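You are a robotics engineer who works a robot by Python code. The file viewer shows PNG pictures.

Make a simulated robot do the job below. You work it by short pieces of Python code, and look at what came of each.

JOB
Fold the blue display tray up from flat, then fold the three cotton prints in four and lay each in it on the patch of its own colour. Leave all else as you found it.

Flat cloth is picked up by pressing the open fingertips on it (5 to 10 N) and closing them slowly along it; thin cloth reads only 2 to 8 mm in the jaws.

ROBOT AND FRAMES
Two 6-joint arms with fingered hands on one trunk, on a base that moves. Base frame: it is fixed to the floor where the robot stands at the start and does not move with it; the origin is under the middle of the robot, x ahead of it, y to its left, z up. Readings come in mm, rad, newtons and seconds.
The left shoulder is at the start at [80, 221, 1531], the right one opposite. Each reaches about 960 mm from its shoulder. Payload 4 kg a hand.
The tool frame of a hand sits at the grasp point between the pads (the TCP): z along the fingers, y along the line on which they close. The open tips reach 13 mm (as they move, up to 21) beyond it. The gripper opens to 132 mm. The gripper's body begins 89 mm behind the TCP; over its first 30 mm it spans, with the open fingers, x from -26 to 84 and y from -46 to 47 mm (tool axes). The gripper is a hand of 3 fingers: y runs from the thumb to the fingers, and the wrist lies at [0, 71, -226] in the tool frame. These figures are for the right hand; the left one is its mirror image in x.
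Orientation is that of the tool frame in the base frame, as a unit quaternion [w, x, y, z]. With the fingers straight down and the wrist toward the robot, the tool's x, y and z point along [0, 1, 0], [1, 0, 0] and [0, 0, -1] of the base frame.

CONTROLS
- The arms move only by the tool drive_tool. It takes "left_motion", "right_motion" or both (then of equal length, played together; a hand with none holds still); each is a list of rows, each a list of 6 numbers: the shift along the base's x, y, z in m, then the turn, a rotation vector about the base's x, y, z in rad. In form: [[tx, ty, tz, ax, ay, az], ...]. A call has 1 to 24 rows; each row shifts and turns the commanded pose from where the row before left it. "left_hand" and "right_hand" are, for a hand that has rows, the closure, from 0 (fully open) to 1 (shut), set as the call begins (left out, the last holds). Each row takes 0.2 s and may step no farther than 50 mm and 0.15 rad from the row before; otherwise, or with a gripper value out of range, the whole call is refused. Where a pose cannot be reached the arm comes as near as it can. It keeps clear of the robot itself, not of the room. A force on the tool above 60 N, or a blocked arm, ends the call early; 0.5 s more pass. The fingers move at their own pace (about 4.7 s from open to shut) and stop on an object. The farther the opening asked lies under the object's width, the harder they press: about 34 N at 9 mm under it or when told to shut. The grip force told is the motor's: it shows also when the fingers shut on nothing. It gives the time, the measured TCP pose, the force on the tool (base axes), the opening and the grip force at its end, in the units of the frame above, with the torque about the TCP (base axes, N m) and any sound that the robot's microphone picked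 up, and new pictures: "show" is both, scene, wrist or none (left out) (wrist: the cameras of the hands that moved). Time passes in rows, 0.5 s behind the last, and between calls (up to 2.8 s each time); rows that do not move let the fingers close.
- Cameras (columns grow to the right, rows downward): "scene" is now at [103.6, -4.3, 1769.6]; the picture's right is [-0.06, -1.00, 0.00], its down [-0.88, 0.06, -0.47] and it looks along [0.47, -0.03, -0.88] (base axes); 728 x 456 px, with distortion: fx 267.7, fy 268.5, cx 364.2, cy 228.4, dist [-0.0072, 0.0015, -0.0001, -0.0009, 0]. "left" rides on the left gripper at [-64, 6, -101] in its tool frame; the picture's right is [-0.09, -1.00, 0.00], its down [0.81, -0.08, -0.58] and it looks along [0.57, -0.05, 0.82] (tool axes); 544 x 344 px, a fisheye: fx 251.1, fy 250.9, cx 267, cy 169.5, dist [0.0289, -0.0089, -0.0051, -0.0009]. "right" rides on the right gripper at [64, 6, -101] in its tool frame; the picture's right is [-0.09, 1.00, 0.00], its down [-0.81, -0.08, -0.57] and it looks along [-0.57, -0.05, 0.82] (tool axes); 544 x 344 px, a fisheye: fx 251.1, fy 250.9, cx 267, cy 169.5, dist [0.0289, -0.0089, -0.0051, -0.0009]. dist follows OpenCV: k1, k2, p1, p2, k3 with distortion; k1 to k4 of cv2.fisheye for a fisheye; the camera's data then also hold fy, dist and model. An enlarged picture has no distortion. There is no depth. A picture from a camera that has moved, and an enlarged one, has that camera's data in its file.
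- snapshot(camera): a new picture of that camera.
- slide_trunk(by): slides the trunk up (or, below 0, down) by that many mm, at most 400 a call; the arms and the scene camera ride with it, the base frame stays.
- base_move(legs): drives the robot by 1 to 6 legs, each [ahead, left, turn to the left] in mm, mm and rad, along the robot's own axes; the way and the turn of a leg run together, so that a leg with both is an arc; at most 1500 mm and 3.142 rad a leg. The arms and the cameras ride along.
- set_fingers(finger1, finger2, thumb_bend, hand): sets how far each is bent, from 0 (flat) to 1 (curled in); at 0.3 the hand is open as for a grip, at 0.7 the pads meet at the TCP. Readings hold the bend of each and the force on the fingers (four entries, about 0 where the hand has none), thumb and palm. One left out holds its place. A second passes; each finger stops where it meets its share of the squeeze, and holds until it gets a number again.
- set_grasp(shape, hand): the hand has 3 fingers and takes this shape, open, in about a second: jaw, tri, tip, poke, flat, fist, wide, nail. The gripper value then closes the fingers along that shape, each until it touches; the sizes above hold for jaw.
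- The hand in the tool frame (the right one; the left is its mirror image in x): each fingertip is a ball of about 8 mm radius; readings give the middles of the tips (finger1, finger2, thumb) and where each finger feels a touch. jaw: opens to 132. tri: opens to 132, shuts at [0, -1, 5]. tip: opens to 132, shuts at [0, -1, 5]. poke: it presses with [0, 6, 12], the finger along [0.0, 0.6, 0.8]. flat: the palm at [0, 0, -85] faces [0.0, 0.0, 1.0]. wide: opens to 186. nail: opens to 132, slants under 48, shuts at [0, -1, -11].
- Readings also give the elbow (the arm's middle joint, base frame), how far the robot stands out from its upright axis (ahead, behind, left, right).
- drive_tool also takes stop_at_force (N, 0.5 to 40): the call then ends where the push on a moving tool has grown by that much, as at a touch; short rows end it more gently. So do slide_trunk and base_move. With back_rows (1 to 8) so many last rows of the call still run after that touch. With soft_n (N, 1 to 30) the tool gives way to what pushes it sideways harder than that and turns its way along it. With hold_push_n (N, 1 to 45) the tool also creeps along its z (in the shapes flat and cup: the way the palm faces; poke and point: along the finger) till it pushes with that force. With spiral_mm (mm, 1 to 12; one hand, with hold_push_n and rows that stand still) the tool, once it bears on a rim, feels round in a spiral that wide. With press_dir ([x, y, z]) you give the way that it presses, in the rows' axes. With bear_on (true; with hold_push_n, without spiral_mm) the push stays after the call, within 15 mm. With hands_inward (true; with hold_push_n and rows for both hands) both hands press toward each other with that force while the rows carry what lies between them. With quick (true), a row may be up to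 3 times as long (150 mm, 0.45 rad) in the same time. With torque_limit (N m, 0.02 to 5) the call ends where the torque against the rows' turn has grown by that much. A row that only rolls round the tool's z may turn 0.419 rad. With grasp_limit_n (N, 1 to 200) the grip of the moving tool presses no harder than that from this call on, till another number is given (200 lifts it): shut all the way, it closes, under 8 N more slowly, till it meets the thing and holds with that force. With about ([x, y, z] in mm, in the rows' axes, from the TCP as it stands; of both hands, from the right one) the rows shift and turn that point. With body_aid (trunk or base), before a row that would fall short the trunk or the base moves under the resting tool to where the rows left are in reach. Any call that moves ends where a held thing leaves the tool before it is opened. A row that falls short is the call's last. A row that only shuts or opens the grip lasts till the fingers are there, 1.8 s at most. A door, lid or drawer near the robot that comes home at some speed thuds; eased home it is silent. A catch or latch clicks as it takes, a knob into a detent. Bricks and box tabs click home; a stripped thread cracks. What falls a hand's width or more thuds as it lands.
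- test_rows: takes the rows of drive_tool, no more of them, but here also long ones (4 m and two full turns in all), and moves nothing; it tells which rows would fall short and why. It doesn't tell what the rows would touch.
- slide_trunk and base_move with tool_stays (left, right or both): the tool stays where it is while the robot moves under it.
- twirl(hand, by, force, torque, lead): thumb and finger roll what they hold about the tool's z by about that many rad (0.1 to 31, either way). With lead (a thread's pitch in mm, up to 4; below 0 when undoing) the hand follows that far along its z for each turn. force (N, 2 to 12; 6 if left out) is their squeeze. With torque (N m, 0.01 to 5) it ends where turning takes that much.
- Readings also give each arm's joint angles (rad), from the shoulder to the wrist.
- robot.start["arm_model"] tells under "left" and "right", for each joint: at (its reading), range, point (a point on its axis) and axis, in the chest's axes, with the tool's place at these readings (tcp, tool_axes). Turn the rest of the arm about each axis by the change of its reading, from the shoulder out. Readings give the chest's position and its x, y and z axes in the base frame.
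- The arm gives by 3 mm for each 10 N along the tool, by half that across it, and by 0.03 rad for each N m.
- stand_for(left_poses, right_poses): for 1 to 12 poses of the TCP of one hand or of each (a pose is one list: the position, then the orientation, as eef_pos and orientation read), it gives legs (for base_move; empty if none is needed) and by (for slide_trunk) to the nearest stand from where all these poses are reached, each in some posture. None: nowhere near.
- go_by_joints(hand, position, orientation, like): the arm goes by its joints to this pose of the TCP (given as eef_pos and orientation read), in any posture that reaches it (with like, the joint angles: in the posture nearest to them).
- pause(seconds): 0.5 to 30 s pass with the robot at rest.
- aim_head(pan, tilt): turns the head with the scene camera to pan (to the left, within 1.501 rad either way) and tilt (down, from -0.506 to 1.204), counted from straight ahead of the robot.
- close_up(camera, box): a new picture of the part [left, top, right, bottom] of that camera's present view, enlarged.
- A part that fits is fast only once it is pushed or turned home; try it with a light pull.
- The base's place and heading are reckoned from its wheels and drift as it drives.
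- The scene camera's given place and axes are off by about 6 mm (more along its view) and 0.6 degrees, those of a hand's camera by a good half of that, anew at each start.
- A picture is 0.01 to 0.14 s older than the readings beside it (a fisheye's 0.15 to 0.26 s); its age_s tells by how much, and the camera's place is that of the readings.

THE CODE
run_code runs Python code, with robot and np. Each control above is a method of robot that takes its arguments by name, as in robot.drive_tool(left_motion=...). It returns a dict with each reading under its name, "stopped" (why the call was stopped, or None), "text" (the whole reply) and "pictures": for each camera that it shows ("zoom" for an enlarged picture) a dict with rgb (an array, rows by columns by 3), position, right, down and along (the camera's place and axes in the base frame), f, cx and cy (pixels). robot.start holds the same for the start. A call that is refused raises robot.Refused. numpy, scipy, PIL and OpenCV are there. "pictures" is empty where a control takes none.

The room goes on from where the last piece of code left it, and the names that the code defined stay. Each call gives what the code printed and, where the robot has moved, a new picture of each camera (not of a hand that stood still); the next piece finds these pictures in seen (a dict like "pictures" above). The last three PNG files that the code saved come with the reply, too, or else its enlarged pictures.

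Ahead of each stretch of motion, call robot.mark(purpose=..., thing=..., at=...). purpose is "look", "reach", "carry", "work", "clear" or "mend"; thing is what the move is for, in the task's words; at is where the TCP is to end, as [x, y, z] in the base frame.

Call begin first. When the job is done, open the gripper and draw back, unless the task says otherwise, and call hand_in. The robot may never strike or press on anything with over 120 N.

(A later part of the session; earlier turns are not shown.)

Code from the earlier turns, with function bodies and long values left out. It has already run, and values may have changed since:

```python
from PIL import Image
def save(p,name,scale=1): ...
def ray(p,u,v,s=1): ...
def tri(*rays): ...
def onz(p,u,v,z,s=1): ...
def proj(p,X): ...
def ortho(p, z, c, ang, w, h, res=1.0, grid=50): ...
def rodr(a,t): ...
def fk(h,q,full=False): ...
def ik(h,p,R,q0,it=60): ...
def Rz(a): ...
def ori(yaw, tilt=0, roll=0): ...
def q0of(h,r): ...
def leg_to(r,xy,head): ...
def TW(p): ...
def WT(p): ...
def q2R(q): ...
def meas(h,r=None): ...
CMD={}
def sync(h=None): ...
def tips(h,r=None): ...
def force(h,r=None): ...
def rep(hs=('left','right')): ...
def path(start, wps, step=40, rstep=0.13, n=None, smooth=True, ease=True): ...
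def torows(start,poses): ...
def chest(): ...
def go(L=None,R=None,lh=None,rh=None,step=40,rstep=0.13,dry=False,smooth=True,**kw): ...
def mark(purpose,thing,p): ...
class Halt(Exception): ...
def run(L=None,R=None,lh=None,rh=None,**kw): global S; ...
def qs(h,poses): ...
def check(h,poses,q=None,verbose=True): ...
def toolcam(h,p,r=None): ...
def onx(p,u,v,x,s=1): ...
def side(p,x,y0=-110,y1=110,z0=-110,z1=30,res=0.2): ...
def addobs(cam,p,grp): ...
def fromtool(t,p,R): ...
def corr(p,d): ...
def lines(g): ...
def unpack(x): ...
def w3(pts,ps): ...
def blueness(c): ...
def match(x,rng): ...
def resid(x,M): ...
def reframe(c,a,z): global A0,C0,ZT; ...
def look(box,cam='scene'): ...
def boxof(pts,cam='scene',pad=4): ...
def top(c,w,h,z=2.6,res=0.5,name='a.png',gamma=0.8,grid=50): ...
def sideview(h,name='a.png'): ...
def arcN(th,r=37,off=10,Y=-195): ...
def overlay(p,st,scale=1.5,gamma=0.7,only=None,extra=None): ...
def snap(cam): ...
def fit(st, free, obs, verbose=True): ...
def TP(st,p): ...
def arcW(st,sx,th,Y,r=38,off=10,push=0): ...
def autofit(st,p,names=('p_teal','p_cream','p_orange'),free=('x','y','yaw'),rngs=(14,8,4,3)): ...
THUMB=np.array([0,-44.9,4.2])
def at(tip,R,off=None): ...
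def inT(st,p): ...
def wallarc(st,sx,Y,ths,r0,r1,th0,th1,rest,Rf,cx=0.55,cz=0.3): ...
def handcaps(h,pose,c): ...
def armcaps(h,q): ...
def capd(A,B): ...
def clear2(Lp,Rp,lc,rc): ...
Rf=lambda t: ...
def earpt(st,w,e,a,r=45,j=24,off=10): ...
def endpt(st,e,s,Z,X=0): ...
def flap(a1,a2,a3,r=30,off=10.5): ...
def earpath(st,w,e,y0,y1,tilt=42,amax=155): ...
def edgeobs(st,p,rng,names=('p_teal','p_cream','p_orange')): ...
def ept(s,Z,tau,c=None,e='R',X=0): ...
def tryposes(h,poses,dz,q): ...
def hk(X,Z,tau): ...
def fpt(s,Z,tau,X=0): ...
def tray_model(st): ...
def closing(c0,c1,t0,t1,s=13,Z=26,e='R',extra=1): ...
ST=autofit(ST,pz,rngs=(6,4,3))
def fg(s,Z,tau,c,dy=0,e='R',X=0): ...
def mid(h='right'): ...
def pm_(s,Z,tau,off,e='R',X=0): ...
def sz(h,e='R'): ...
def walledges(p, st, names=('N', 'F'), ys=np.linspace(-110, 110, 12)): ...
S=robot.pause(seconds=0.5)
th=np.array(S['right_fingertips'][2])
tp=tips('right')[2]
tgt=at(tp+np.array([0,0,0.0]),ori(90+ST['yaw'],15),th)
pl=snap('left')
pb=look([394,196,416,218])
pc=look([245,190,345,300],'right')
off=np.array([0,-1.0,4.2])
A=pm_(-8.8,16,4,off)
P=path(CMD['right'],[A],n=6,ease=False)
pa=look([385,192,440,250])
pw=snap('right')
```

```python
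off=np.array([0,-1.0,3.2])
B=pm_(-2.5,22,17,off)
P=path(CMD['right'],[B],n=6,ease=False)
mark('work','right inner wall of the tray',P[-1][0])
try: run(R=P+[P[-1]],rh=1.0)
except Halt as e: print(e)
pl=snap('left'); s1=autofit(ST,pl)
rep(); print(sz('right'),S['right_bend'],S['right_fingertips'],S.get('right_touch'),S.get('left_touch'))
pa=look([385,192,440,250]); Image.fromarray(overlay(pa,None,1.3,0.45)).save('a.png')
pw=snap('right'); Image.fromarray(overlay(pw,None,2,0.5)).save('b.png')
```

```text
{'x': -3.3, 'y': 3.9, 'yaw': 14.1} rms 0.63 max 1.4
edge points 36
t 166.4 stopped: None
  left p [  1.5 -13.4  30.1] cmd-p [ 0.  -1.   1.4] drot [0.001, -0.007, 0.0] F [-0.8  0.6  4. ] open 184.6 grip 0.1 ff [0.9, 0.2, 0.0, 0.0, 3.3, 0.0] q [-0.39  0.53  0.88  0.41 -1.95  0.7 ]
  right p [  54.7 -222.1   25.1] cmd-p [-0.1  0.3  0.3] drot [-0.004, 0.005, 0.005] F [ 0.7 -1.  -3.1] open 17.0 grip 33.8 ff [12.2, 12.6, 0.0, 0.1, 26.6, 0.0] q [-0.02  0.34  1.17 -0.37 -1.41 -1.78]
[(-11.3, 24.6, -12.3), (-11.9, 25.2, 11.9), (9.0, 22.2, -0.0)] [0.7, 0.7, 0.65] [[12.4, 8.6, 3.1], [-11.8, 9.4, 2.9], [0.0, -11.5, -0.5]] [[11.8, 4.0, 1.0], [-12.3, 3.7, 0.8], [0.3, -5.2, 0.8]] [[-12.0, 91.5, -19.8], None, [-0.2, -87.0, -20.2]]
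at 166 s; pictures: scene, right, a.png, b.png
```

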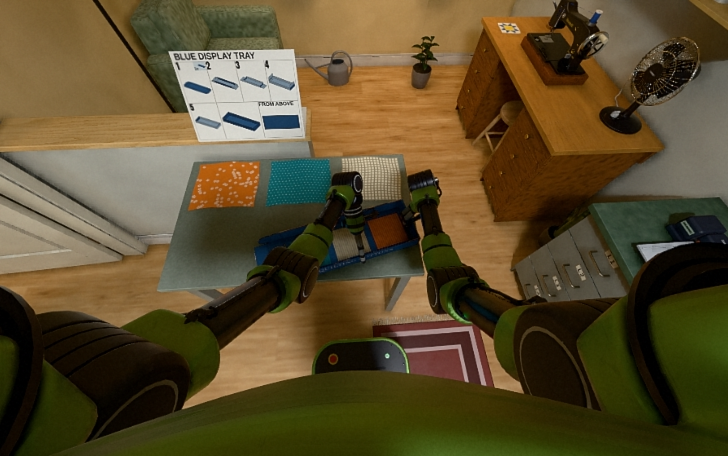

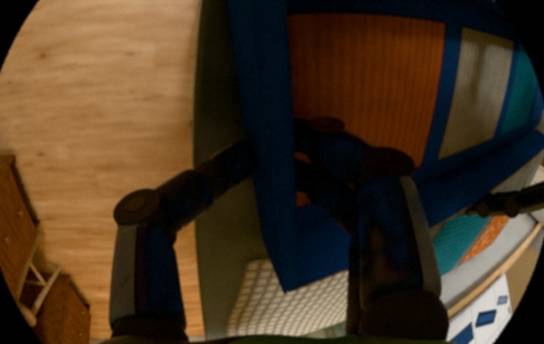

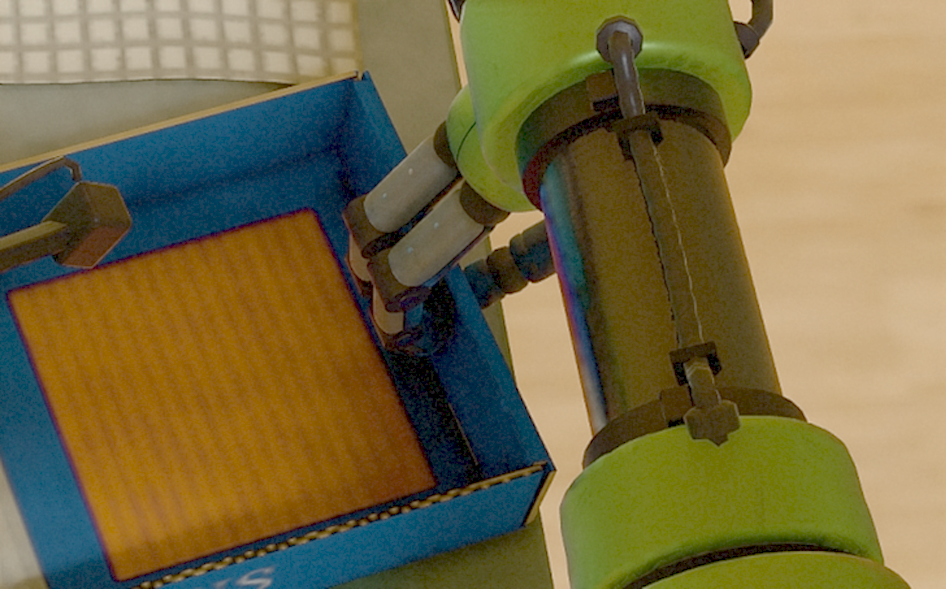

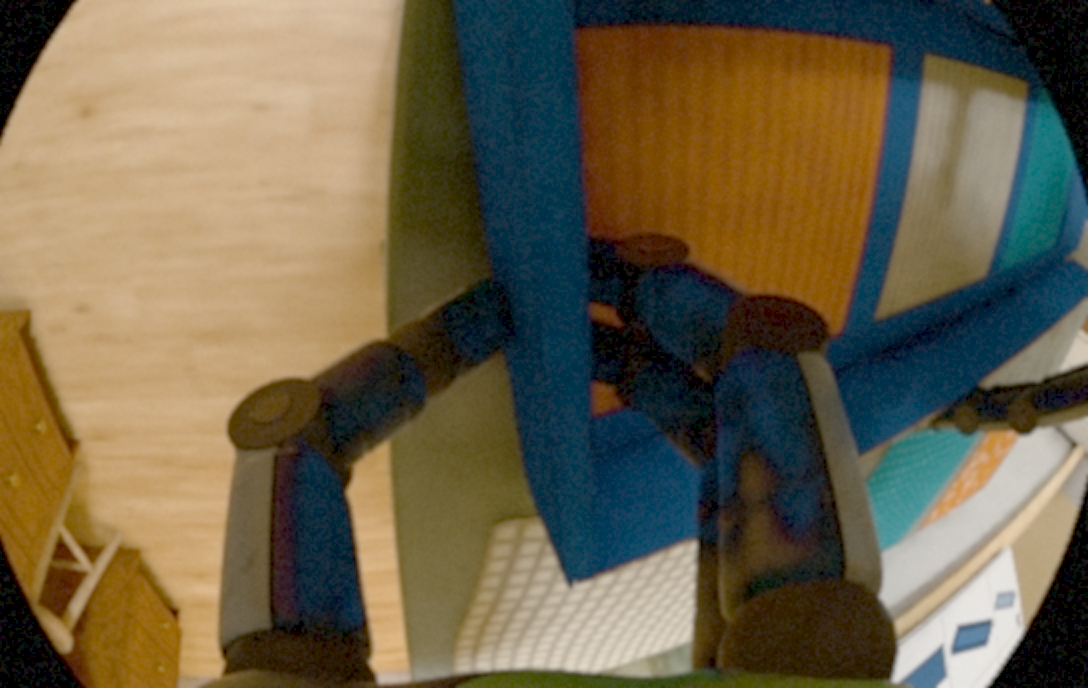

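```python
print([k for k in S.keys()]); print(S['text'][-300:])
off=mid('right'); t=tips('right'); c=(t[:2].mean(0)+t[2])/2
B=at(c+np.array([0,0,-6.0]),ori(90+ST['yaw'],3),off)
P=path(CMD['right'],[B],n=6,ease=False)
print(clear2([CMD['left']],[B],0.0,0.95))
mark('work','right inner wall of the tray',P[-1][0])
try: run(R=P+[P[-1]])
except Halt as e: print(e)
rep(); print(sz('right'),S['right_bend'],S['right_fingertips'],S.get('right_touch'),S.get('left_touch')); print(S['text'][-300:])
pa=look([385,192,440,250]); Image.fromarray(overlay(pa,None,1.3,0.45)).save('a.png')
pw=snap('right'); Image.fromarray(overlay(pw,None,2,0.5)).save('b.png')
```

```text
['stopped', 'text', 'clock', 'left_eef_pos', 'left_orientation', 'left_wrist_force', 'left_ft_torque', 'left_opening', 'left_finger_force', 'left_shape', 'left_bend', 'left_finger forces', 'left_fingertips', 'left_touch', 'left_joint angles', 'left_elbow', 'right_eef_pos', 'right_orientation', 'right_wrist_force', 'right_ft_torque', 'right_opening', 'right_finger_force', 'right_shape', 'right_bend', 'right_finger forces', 'right_fingertips', 'right_touch', 'right_joint angles', 'right_elbow', "right joints allow a turn about the tool's z of", 'trunk travel left (down, up)', 'robot x, y, heading', 'stands out', 'chest position', 'chest axes', 'head pan, tilt', 'pictures']
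047]
trunk travel left (down, up): [-728.0, 112.0]
robot x, y, heading: [215.8, -211.6, 0.345]
stands out: [660.0, 290.0, 340.0, 290.0]
chest position: [209.6, -180.3, 1478.3]
chest axes: [[0.942, 0.3355, -0.0028], [-0.3355, 0.9418, -0.0194], [-0.0038, 0.0192, 0.9998]]
head pan, tilt: [-0.065, 1.08]
(41.4, 'wrist/wrist')
t 168.4 stopped: None
  left p [  1.7 -13.2  29.3] cmd-p [-0.2 -1.3  2.2] drot [0.001, -0.001, 0.0] F [-0.2 -0.2  0.8] open 186.0 grip 0.0 ff [0.0, 0.3, 0.1, 0.1, 0.8, 0.0] q [-0.39  0.53  0.87  0.41 -1.94  0.7 ]
  right p [  54.5 -221.    22.3] cmd-p [-0.1 -0.7 -3.5] drot [-0.004, 0.004, -0.001] F [-1.8  1.4  5.6] open 16.3 grip 34.0 ff [13.9, 14.0, 0.1, 0.0, 25.9, 0.1] q [-0.13  0.31  1.18 -0.62 -1.42 -1.63]
[(-11.6, 20.6, -12.2), (-11.3, 20.4, 12.3), (8.7, 21.9, -0.7)] [0.71, 0.71, 0.65] [[12.3, 8.3, 2.1], [-12.2, 8.0, 2.4], [0.9, -11.9, -0.3]] [[11.7, 3.4, 2.1], [-11.3, 3.3, 2.2], [-0.1, -6.2, 0.5]] [None, [11.3, 90.1, -17.5], [0.3, -87.6, -20.6]]
.222]
trunk travel left (down, up): [-728.0, 112.0]
robot x, y, heading: [215.8, -211.6, 0.345]
stands out: [660.0, 290.0, 350.0, 290.0]
chest position: [208.1, -179.7, 1478.4]
chest axes: [[0.942, 0.3357, -0.002], [-0.3357, 0.9418, -0.0201], [-0.0049, 0.0196, 0.9998]]
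head pan, tilt: [-0.065, 1.08]
at 168 s; pictures: scene, right, a.png, b.png
```

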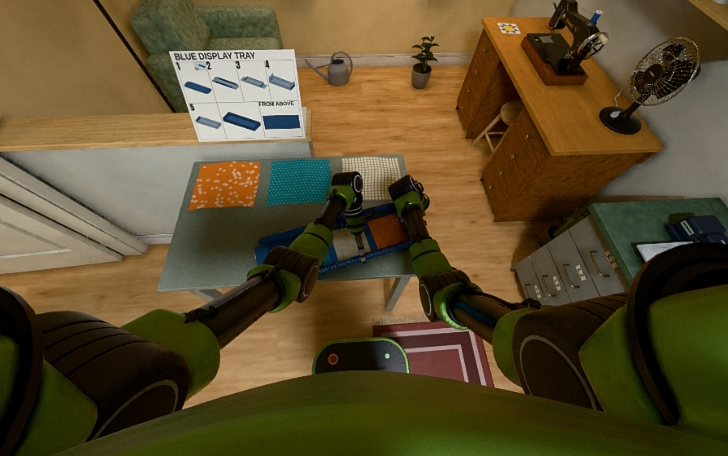

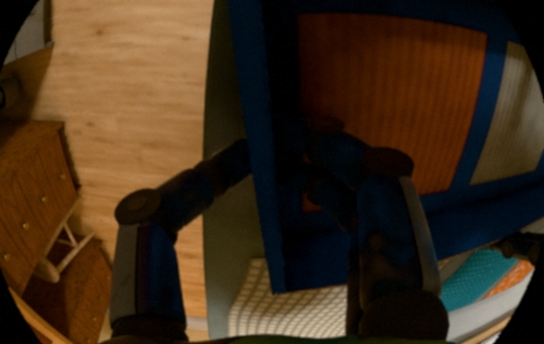

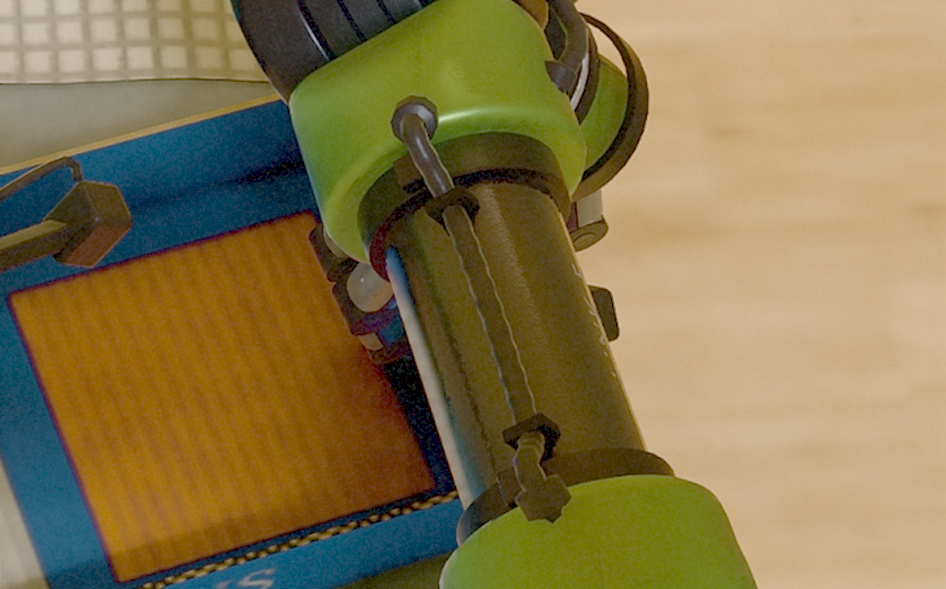

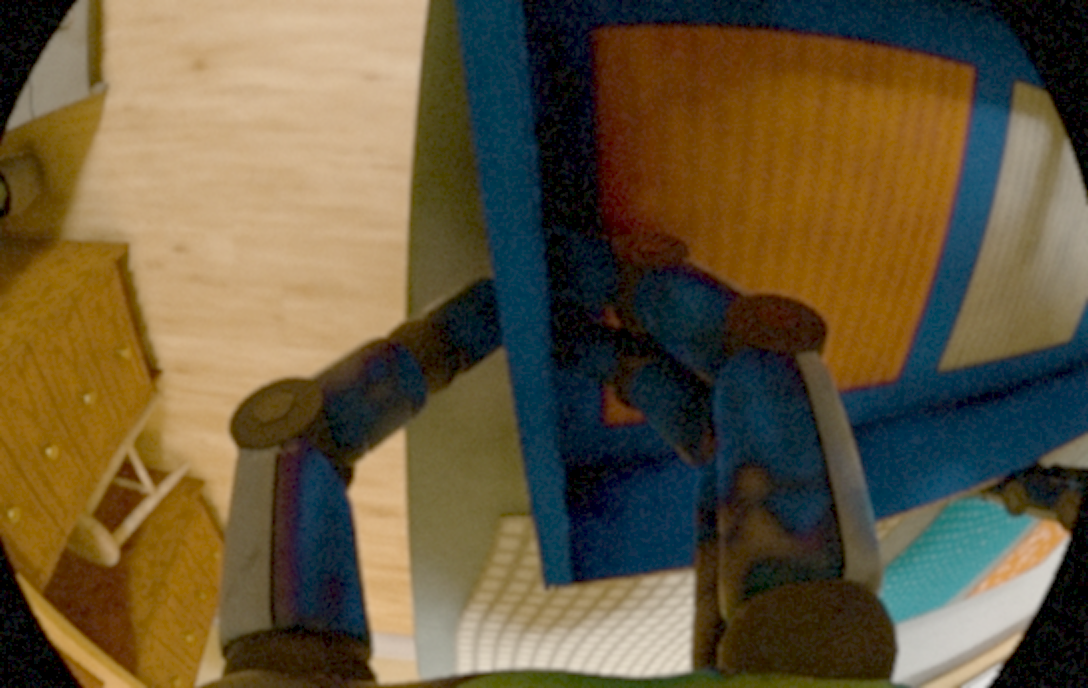

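```python
pl=snap('left'); s1=autofit(ST,pl); ST.update(x=s1['x'],y=s1['y'],yaw=s1['yaw'])
st=dict(ST); st.update(R1=90,R2=90,R3=90,N=89,F=89,NR=90,FR=90)
pa=look([235,0,325,110],'right'); Image.fromarray(overlay(pa,None,1.7,0.35)).save('a.png')
pc=look([245,180,335,300],'right'); Image.fromarray(overlay(pc,None,1.7,0.35)).save('b.png')
Image.fromarray(overlay(pa,st,1.7,0.35)).save('c.png')
```

```text
{'x': -3.8, 'y': 3.8, 'yaw': 14.3} rms 0.56 max 1.3
edge points 38
at 168 s; pictures: a.png, b.png, c.png
```

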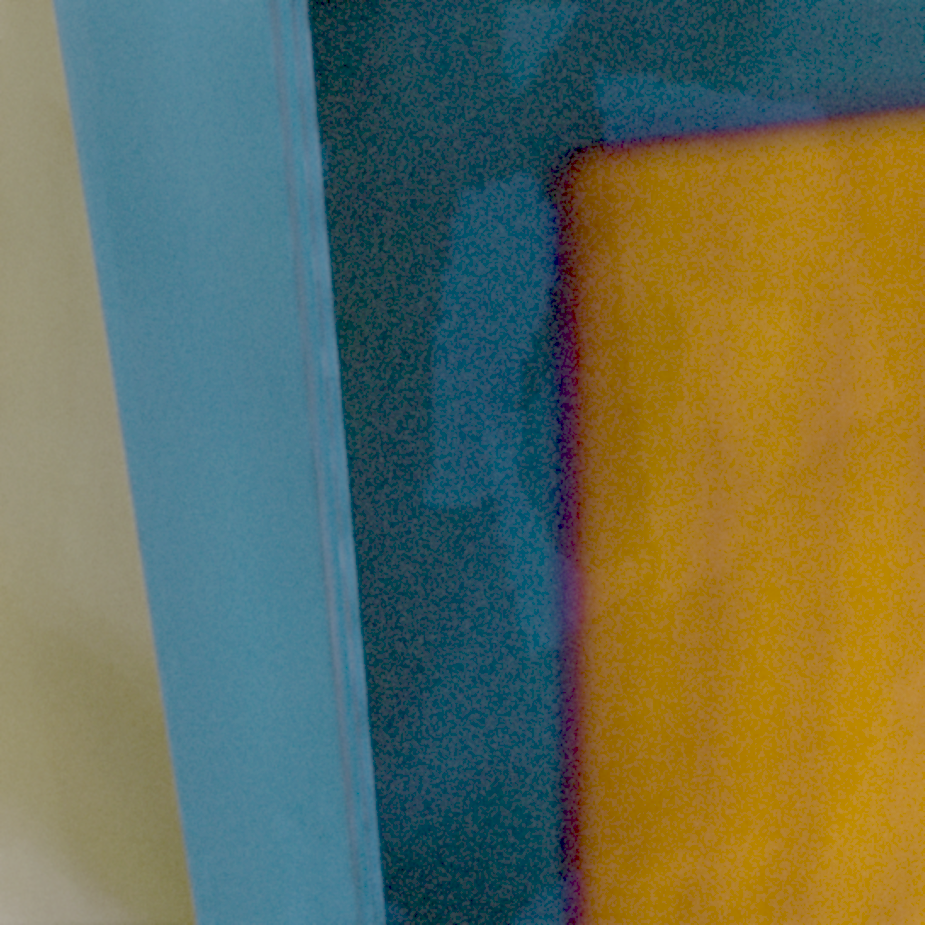

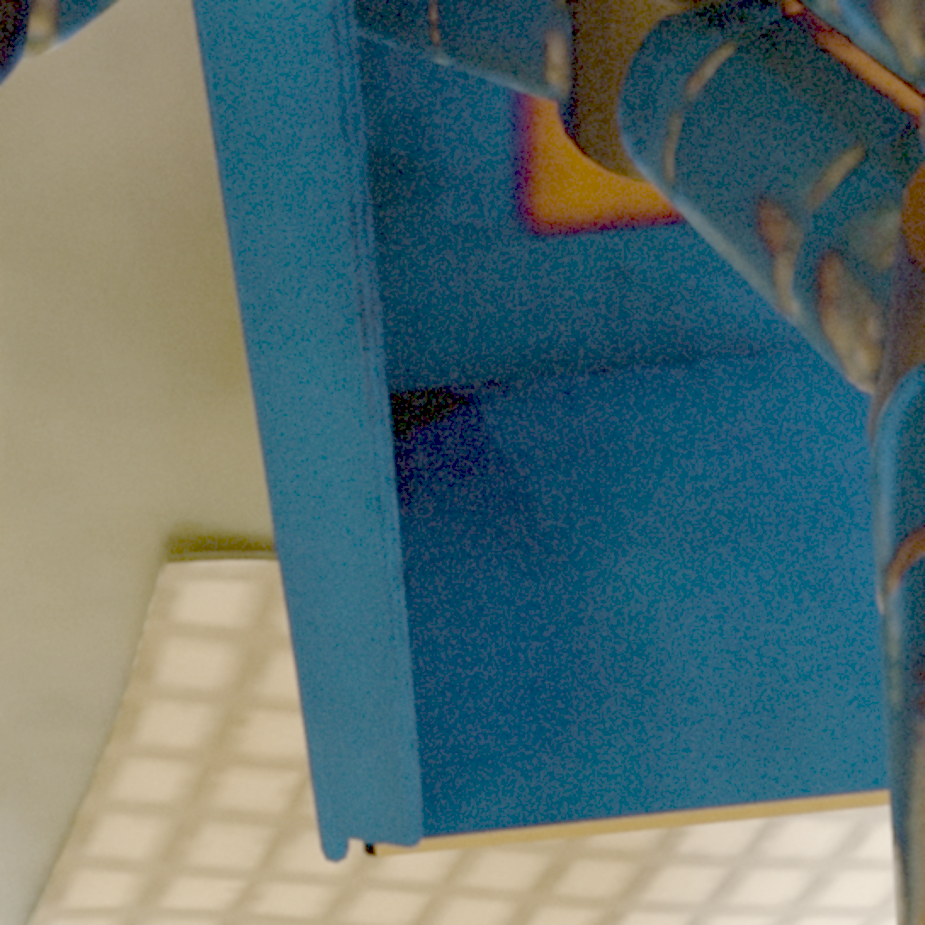

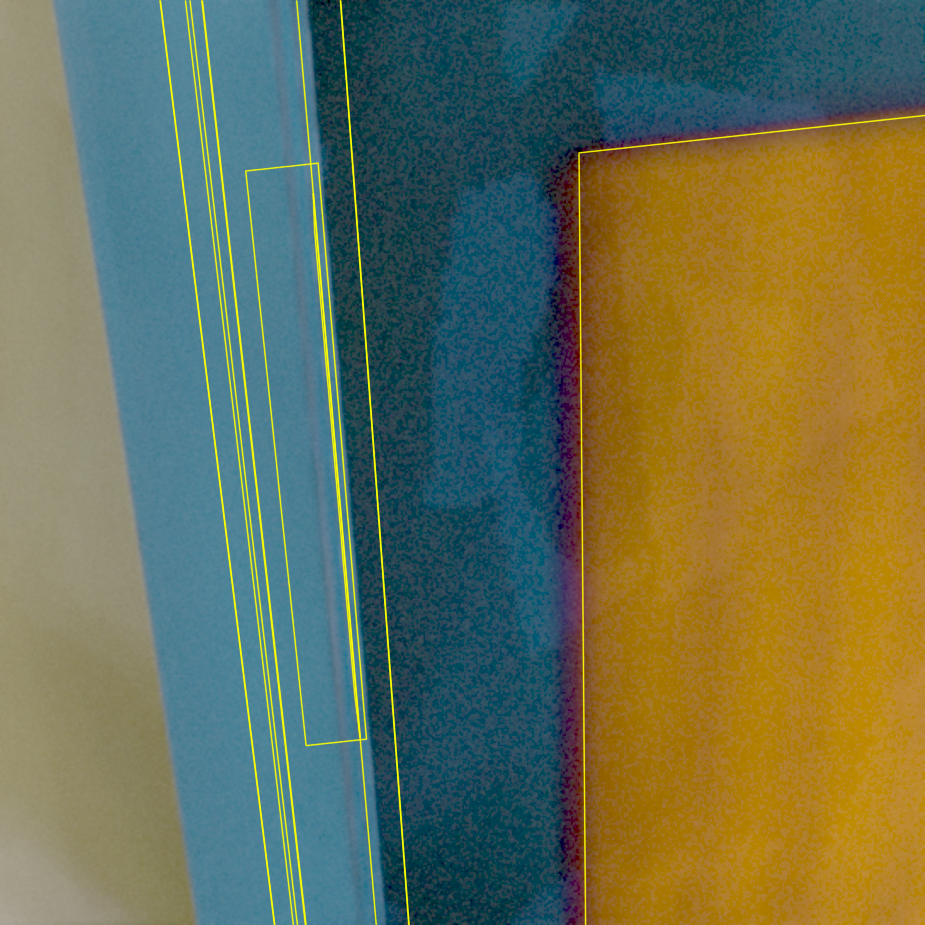

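```python
off=mid('right'); t=tips('right'); c=(t[:2].mean(0)+t[2])/2
B=at(c+np.array([0,0,-5.5]),ori(90+ST['yaw'],-2),off)
P=path(CMD['right'],[B],n=5,ease=False)
print(clear2([CMD['left']],[B],0.0,0.95))
mark('work','right inner wall of the tray',P[-1][0])
try: run(R=P+[P[-1]]*3,rh=1.0,grasp_limit_n=8)
except Halt as e: print(e)
rep(); print(sz('right'),S['right_bend'],S['right_fingertips'],S.get('right_touch'),S.get('left_touch')); print(S['text'][-200:])
pc=look([245,180,335,300],'right'); Image.fromarray(overlay(pc,None,1.7,0.35)).save('b.png')
pa=look([235,0,325,110],'right'); Image.fromarray(overlay(pa,None,1.7,0.35)).save('a.png')
```

```text
(23.2, 'wrist/wrist')
t 170.5 stopped: None
  >> left_mean force: [0.05, 0.01, 0.95]
  >> right_mean force: [-0.86, 0.6, 5.99]
  >> heard: click, click
  left p [  1.8 -13.4  29.2] cmd-p [-0.3 -1.   2.3] drot [0.0, -0.0, -0.0] F [0.2 0.2 1.3] open 185.5 grip 0.1 ff [0.8, 0.1, 0.0, 0.0, 0.8, 0.0] q [-0.39  0.53  0.87  0.41 -1.94  0.7 ]
  right p [  54.9 -220.5   20.1] cmd-p [-0.9 -0.5 -3.5] drot [-0.005, 0.006, -0.003] F [-0.4  0.7  6. ] open 12.0 grip 7.9 ff [3.2, 3.0, 0.1, 0.0, 4.3, 0.0] q [-0.17  0.31  1.16 -0.72 -1.42 -1.57]
[(-12.4, 16.0, -10.5), (-12.8, 15.7, 13.8), (10.6, 17.6, 1.4)] [0.7, 0.7, 0.66] [[12.0, 8.9, 3.7], [-12.3, 9.3, 4.2], [0.1, -14.1, 2.9]] [[12.3, 3.0, 4.2], [-11.3, 2.8, 3.9], [-0.1, -7.1, 2.0]] [[-12.1, 89.9, -17.5], None, [0.4, -87.4, -21.1]]
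.0, 350.0, 290.0]
chest position: [208.4, -179.8, 1478.3]
chest axes: [[0.942, 0.3356, -0.0021], [-0.3356, 0.9418, -0.02], [-0.0047, 0.0195, 0.9998]]
head pan, tilt: [-0.065, 1.08]
heard: click, click
at 171 s; pictures: scene, right, b.png, a.png
```

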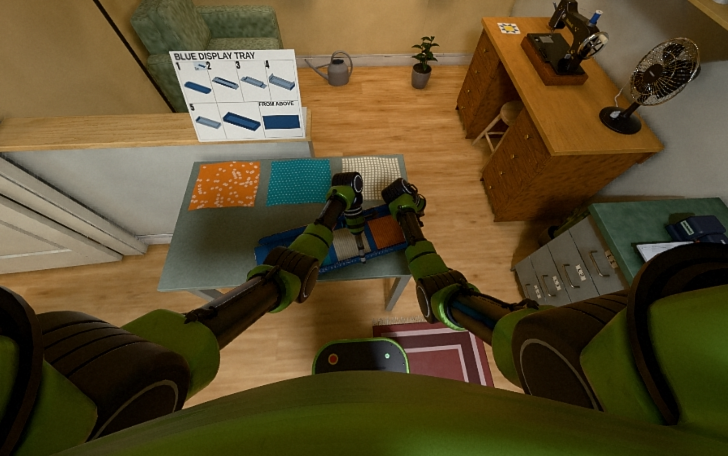

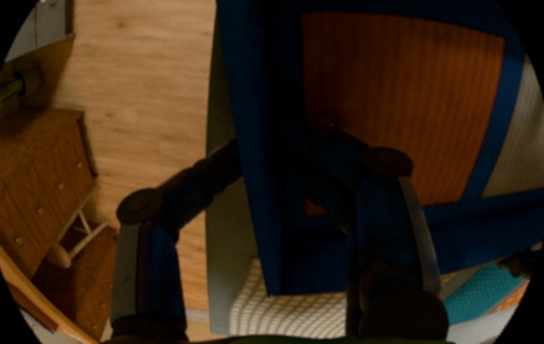

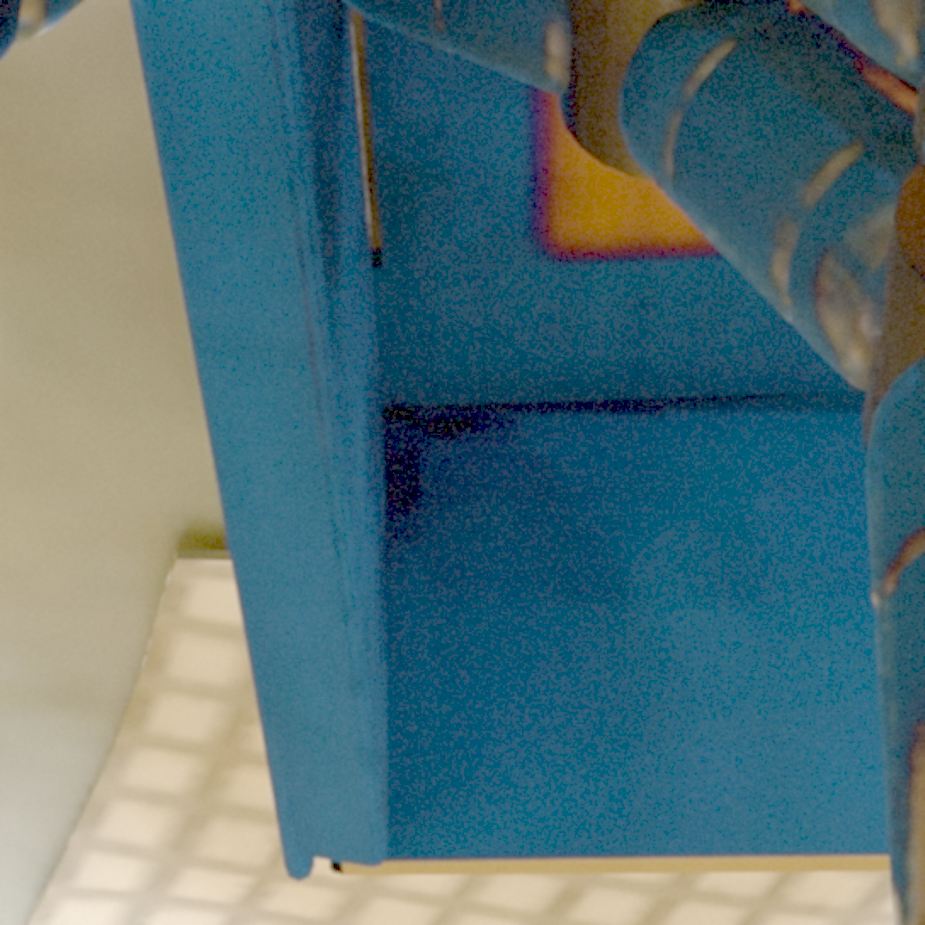

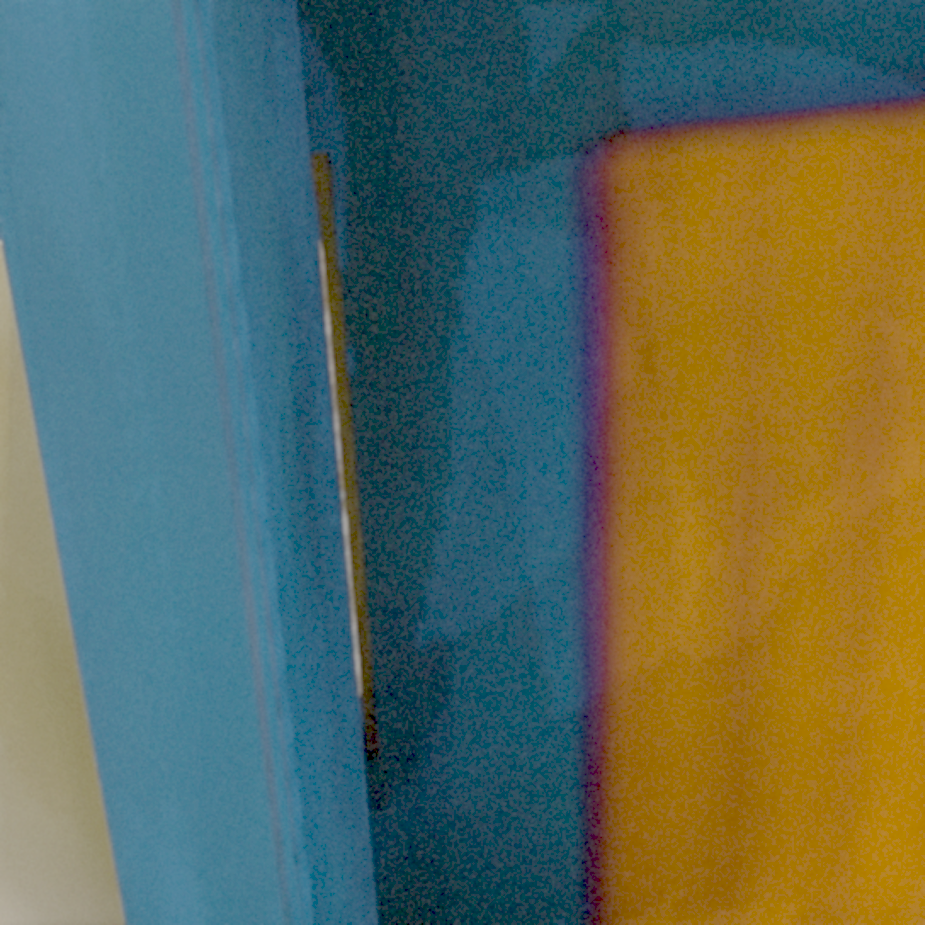

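```python
ST.update(R1=89,R2=90,R3=90,NR=90,FR=90,N=88,F=88,NL=-6,FL=0)
ST2=dict(ST,x=-62,y=0,yaw=5)
def moved(pose,a,b):
    d=Rz(np.radians(b['yaw']-a['yaw'])); return (TP(b,inT(a,pose[0])[0]),d@pose[1])
def lerpst(a,b,t): return dict(a,**{k:a[k]+(b[k]-a[k])*t for k in ('x','y','yaw')})
pL,RL=meas('left')
L1=path((pL,RL),[(pL+[0,2,26],RL),(TP(ST,(0,35,82)),ori(-5))],step=26,rstep=0.12)
yl=ST2['yaw']
eF=earpath(ST2,'F','L',-126+yl,-91+yl); eN=earpath(ST2,'N','L',-73+yl,-95+yl,amax=158)
L2=path(L1[-1],[at(earpt(ST2,'F','L',-30,r=50)+[0,0,60],ori(-110+yl,35))],step=40,rstep=0.135)
pR,RR=meas('right'); pR=pR+[0,0,0.5]
R2=path(CMD['right'],[moved((pR,RR),ST,lerpst(ST,ST2,t)) for t in (0.02,0.25,0.5,0.75,1)],n=len(L2))
Rh=ori(90+yl); hp=TP(ST2,(0,-55,0))
R3=path(R2[-1],[(R2[-1][0]+[0,0,8],RR if 0 else R2[-1][1]),(R2[-1][0]+[0,4,58],Rh),(hp+[0,-70,75],Rh),(hp+[0,-8,35],Rh),(hp+[0,0,7],Rh)],step=30)
print(len(L1),len(L2),len(R3))
check('left',L1+L2+eF+eN); check('right',R2+R3)
print(clear2(L1,[CMD['right']],0,0.95),clear2(L2,R2,0.3,0.95))
def ePt(s,Z,tau,c=None,X=0,st=None): 
    st=st or ST; off=THUMB if c is None else np.array([0,-(74.7-66*c),4.2]); return at(endpt(st,'L',s,Z,X),ori(-90+st['yaw'],tau),off)
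test=[ePt(96,-15,50,X=-74,st=ST2),ePt(-31,61,35,st=ST2),ePt(40,12,60,0.38,st=ST2),ePt(10,36,72,0.6,st=ST2),ePt(10,20,-3,0.93,st=ST2)]
print(tryposes('left',test,0,check.q*0+qs('left',L1+L2)[-1][:6]).round(2))
for t in test: print(capd(handcaps('left',t,0.6),handcaps('right',R3[-1],0)))
print(endpt(ST2,'L',96,0,-74),endpt(ST2,'L',103,0,-81))
```

```text
5 15 10
left n 40 err [77.76  0.33] margin [1.4  0.78 0.55 2.45 0.   0.66] min|q5| 1.57 end [ 0.14 -0.21  1.88  0.01 -1.68 -1.69]
right n 25 err [0.05 0.  ] margin [1.3  1.23 0.91 2.15 0.12 1.39] min|q5| 1.42 end [-0.56  0.21  1.28 -0.61 -1.79 -1.16]
(27.0, 'wrist/wrist') (71.8, 'wrist/wrist')
[[ 0.66 -0.11  1.65  0.13 -1.62 -2.13  0.  ]
 [ 0.07 -0.05  1.86 -0.11 -1.81 -1.56  0.  ]
 [ 0.52  0.04  1.52  0.3  -1.69 -1.97  0.  ]
 [ 0.56  0.07  1.42  0.48 -1.72 -2.01  0.05]
 [-0.18 -0.01  1.61 -0.75 -1.78 -1.38  0.04]]
(252.8, 'f2/f2')
(96.9, 'f0/wrist')
(206.6, 'f2/wrist')
(189.2, 'f2/wrist')
(37.8, 'wrist/wrist')
[-164.61  323.79    0.  ] [-172.19  330.15    0.  ]
at 171 s; pictures: none, as the robot has not moved
```

```python
Q=qs('left',L1+L2+eF+eN); print(np.c_[Q[:,4],Q[:,6]].round(2).T)
L1=path((pL,RL),[(pL+[0,2,24],ori(13,3)),(TP(ST,(-5,25,84)),ori(-5,14))],step=26,rstep=0.12)
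L2=path(L1[-1],[(TP(ST2,(30,170,115)),ori(-55,30)),at(earpt(ST2,'F','L',-30,r=50)+[0,0,60],ori(-115+yl,40))],step=40,rstep=0.135)
Q=qs('left',L1+L2+eF+eN); print(np.c_[Q[:,4],Q[:,6]].round(2).T)
```

```text
[[-1.98 -2.01 -2.01 -2.01 -2.01 -2.01 -2.01 -2.01 -2.01 -2.01 -2.01 -2.01 -2.01 -2.01 -1.97 -1.91 -1.85 -1.8  -1.75 -1.73 -1.56 -1.6  -1.63 -1.65
  -1.66 -1.67 -1.67 -1.66 -1.66 -1.65 -1.63 -1.65 -1.67 -1.68 -1.68 -1.68 -1.68 -1.68 -1.68 -1.67]
 [ 0.   11.69 34.75 58.44 68.9  72.49 76.19 74.86 68.82 59.07 46.87 33.34 19.36  5.49  0.    0.01  0.01  0.01  0.01  0.    0.    0.    0.    0.
   0.    0.    0.    0.    0.    0.    0.    0.    0.    0.    0.    0.    0.    0.    0.    0.  ]]
[[-1.98 -2.01 -2.01 -2.01 -2.01 -2.01 -2.01 -2.01 -2.01 -2.01 -2.01 -2.   -1.95 -1.92 -1.89 -1.86 -1.83 -1.8  -1.76 -1.74 -1.56 -1.6  -1.63 -1.65
  -1.66 -1.67 -1.67 -1.66 -1.66 -1.65 -1.63 -1.65 -1.67 -1.68 -1.68 -1.68 -1.68 -1.68 -1.68 -1.67]
 [ 0.    9.07 23.11 32.66 34.44 39.42 44.54 43.24 36.32 25.28 11.85  0.    0.01  0.01  0.01  0.01  0.01  0.01  0.01  0.    0.    0.    0.    0.
   0.    0.    0.    0.    0.    0.    0.    0.    0.    0.    0.    0.    0.    0.    0.    0.  ]]
at 171 s; pictures: none, as the robot has not moved
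```

```python
p1=(pL+[0,0,55],RL)
L2=path(p1,[(TP(ST,(-15,60,86)),ori(-22,16)),(TP(ST2,(45,190,105)),ori(-70,34)),at(earpt(ST2,'F','L',-30,r=50)+[0,0,60],ori(-115+yl,40))],step=40,rstep=0.135)
Q=tryposes('left',L2+eF+eN+test,55,q0of('left',S)); print(np.c_[Q[:,4],Q[:,6]].round(2).T)
Qr=tryposes('right',R2+R3,55,q0of('right',S)); print(np.c_[Qr[:,4],Qr[:,6]].round(2).T)
if Q[:,6].max()<1 and Qr[:,6].max()<1:
    mark('clear','long walls of the blue display tray',p1[0])
    S=robot.slide_trunk(by=55,tool_stays='right'); sync('left'); rep()
    S=robot.set_grasp(shape='jaw',hand='left'); sync('left'); rep()
    BOX=[250,195,470,300]
    pz=look(BOX); ST=autofit(ST,pz); Image.fromarray(overlay(pz,ST,2)).save('a.png')
```

```text
[[-1.98 -2.01 -2.01 -2.01 -2.01 -2.01 -1.99 -1.95 -1.89 -1.84 -1.78 -1.72 -1.7  -1.68 -1.66 -1.64 -1.61 -1.59 -1.39 -1.43 -1.47 -1.49 -1.51 -1.52
  -1.52 -1.52 -1.51 -1.51 -1.49 -1.51 -1.52 -1.53 -1.54 -1.54 -1.54 -1.54 -1.53 -1.53 -1.46 -1.65 -1.53 -1.57 -1.66]
 [ 0.    4.22 11.18 13.7  11.33  4.76  0.01  0.02  0.02  0.02  0.01  0.01  0.01  0.01  0.01  0.01  0.01  0.    0.    0.01  0.01  0.    0.    0.
   0.    0.    0.    0.    0.    0.    0.    0.    0.    0.    0.    0.    0.    0.    0.    0.    0.    0.    0.  ]]
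[[-1.28 -1.3  -1.31 -1.33 -1.35 -1.36 -1.38 -1.39 -1.4  -1.42 -1.43 -1.44 -1.46 -1.47 -1.47 -1.51 -1.6  -1.62 -1.66 -1.72 -1.76 -1.76 -1.74 -1.68
  -1.64]
 [ 0.    0.03  0.    0.    0.    0.    0.    0.06  0.05  0.05  0.05  0.05  0.05  0.05  0.01  0.    0.01  0.    0.    0.01  0.01  0.01  0.01  0.01
   0.01]]
at 171 s; pictures: none, as the robot has not moved
```

```python
def mkL2(p1,n=None): return path(p1,[(TP(ST,(-8,8,86)),ori(0,20)),(TP(ST2,(45,130,100)),ori(-50,35)),at(earpt(ST2,'F','L',-30,r=50)+[0,0,60],ori(-115+yl,40))],step=40,rstep=0.135,n=n)
L2=mkL2(p1)
Q=tryposes('left',L2,55,q0of('left',S)); print(np.c_[Q[:,4],Q[:,6]].round(2).T)
print([capd(handcaps('left',a,0.2),handcaps('right',CMD['right'],0.95))[0] for a in L2])
if np.abs(Q[:,4]).max()<1.985:
    mark('clear','long walls of the blue display tray',p1[0])
    S=robot.slide_trunk(by=55,tool_stays='right'); sync('left'); rep()
    S=robot.set_grasp(shape='jaw',hand='left'); sync('left'); rep()
    BOX=[250,195,470,300]
    pz=look(BOX); ST=autofit(ST,pz); Image.fromarray(overlay(pz,ST,2)).save('a.png')
```

```text
[[-1.96 -1.95 -1.93 -1.91 -1.91 -1.9  -1.88 -1.85 -1.81 -1.76 -1.73 -1.72 -1.7  -1.69 -1.67 -1.65 -1.63 -1.61 -1.59]
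 [ 0.01  0.04  0.02  0.01  0.01  0.01  0.01  0.01  0.01  0.01  0.01  0.01  0.01  0.01  0.01  0.01  0.01  0.01  0.  ]]
[19.8, 28.3, 42.4, 61.2, 84.7, 112.2, 142.3, 164.9, 180.6, 194.0, 206.3, 218.8, 231.7, 245.0, 256.4, 267.7, 279.5, 291.8, 298.2]
t 172.1 stopped: None
  left p [  2.3 -13.4  83.8] cmd-p [0. 0. 0.] drot [0.0, 0.0, 0.0] F [ 0.1 -0.4 -0.1] open 185.3 grip 0.2 ff [0.1, 0.0, 0.0, 0.0, 0.1, 0.0] q [-0.39  0.53  0.87  0.41 -1.94  0.7 ]
  right p [  54.9 -220.    19.8] cmd-p [-0.9 -1.1 -3.2] drot [-0.005, 0.006, -0.003] F [-0.4  0.6  5.7] open 11.0 grip 8.0 ff [3.1, 3.1, 0.0, 0.0, 5.6, 0.0] q [-0.17  0.37  0.91 -0.74 -1.27 -1.44]
t 172.9 stopped: None
  left p [  2.4 -13.5  84. ] cmd-p [0. 0. 0.] drot [0.0, 0.0, 0.0] F [ 0.2 -0.2 -0.5] open 130.1 grip 0.1 ff [0.0, 0.0, 0.0, 0.0, 0.0, 0.0] q [-0.39  0.53  0.87  0.41 -1.94  0.7 ]
  right p [  54.9 -220.1   19.6] cmd-p [-0.8 -1.  -3. ] drot [-0.005, 0.008, -0.003] F [-0.1  0.5  5.1] open 11.8 grip 7.8 ff [2.9, 3.4, 0.0, 0.0, 5.9, 0.0] q [-0.17  0.37  0.91 -0.74 -1.27 -1.44]
{'x': -3.9, 'y': 4.1, 'yaw': 14.1} rms 0.28 max 0.7
edge points 28
at 173 s; pictures: scene, left, a.png
```

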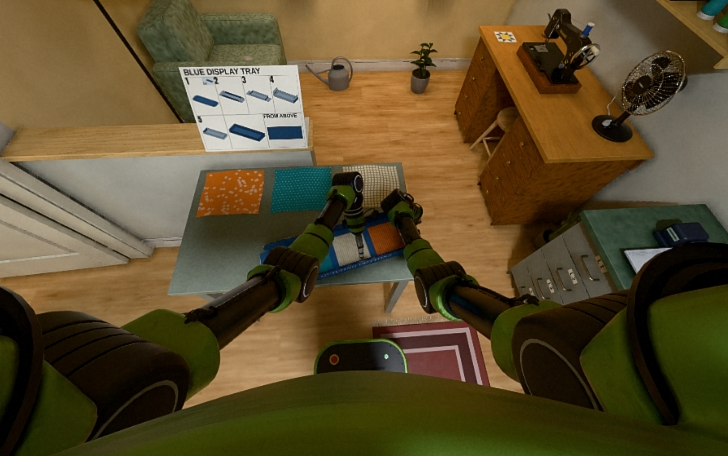

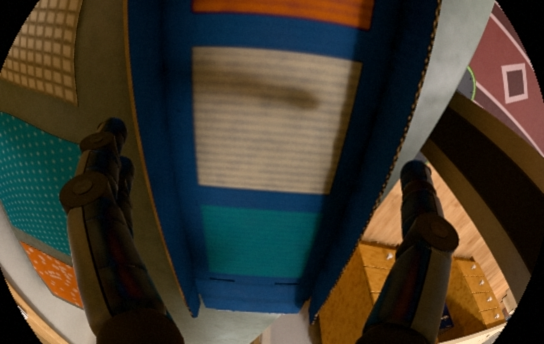

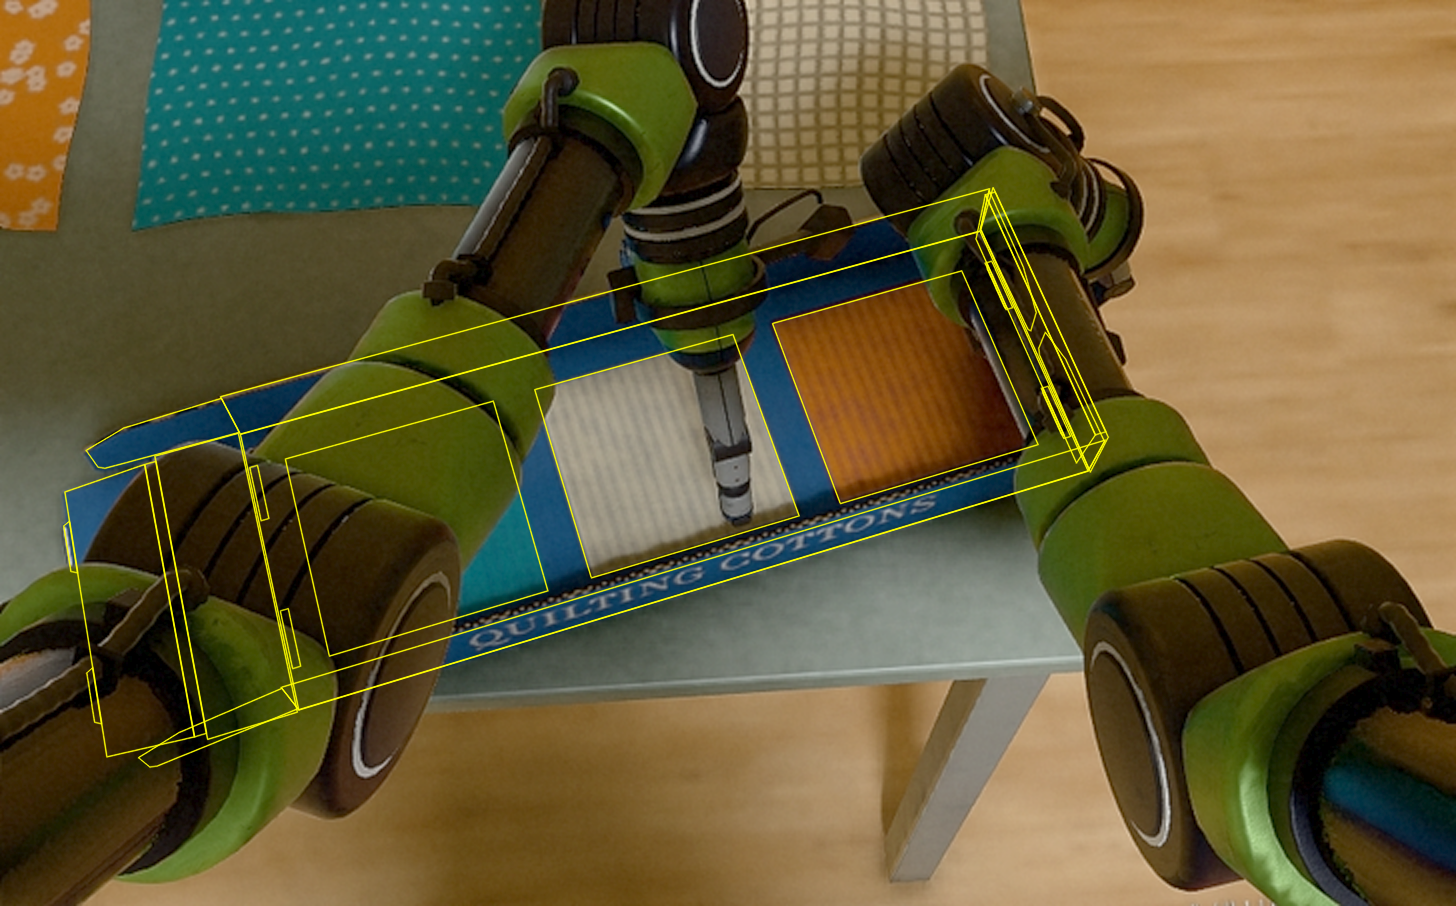

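```python
def traypts(st,names=('N','F','NL','FL','R1','R3','L1','L3','base')):
    m=tray_model(st); P=[]
    for n in names:
        poly=m[n]
        for a,b in zip(poly,np.roll(poly,-1,0)):
            k=max(2,int(np.linalg.norm(b-a)/6)); P+=[(n,a+(b-a)*t) for t in np.linspace(0,1,k)]
    return [p[0] for p in P],np.array([p[1] for p in P])
def trayclear(h,pose,c,st,**kw):
    N_,P=traypts(st,**kw); best=(1e9,'')
    for n,a,b,r in handcaps(h,pose,c):
        u=np.clip((P-a)@(b-a)/((b-a)@(b-a)),0,1)[:,None]; d=np.linalg.norm(P-(a+u*(b-a)),axis=1)-r-1.3; i=d.argmin()
        if d[i]<best[0]: best=(round(float(d[i]),1),n+'/'+N_[i])
    return best
L2=mkL2(CMD['left']); n=len(L2)
pR,RR=meas('right'); pR=pR+[0,0,0.5]
ts=np.r_[0,0,np.sin(np.linspace(0,np.pi/2,n-2))**2]
R2=[moved((pR,RR),ST,lerpst(ST,ST2,t)) for t in ts]
print([trayclear('left',a,min(0.45,0.04*i),lerpst(ST,ST2,t))[0] for i,(a,t) in enumerate(zip(L2,ts))]); print(clear2(L2,R2,0.3,0.95))
mark('carry','blue display tray',R2[-1][0])
try: run(L2,R2,lh=0.45,rh=1.0,grasp_limit_n=18)
except Halt as e: print(e)
rep()
pz=look(BOX); ST=autofit(ST2,pz); Image.fromarray(overlay(pz,ST,2)).save('a.png')
```

```text
[20.3, 14.8, 12.5, 15.7, 22.8, 31.9, 42.6, 53.6, 65.0, 72.2, 71.0, 60.1, 48.9, 37.9, 28.5, 24.3, 28.5, 37.3, 43.1]
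(21.8, 'cam/wrist')
t 177.5 stopped: None
  left p [ 24.7 253.7 116.1] cmd-p [-0.4 -0.2  1.4] drot [0.008, -0.003, 0.0] F [-0.3 -2.6  0.6] open 72.0 grip 0.1 ff [0.0, 0.0, 0.1, 0.1, 0.0, 0.0] q [ 0.25  0.35  1.23 -0.01 -1.58 -2.15]
  right p [ -40.3 -230.2   20.9] cmd-p [ 0.8 -0.5 -0.8] drot [-0.001, 0.004, -0.005] F [ 0.5 -0.1 -0.4] open 11.5 grip 18.3 ff [7.7, 6.7, 0.0, 0.0, 14.4, 0.0] q [-0.18  0.1   1.29 -0.71 -1.46 -1.39]
{'x': -54.4, 'y': 1.0, 'yaw': 3.5} rms 0.35 max 1.2
edge points 55
at 178 s; pictures: scene, right, left, a.png
```

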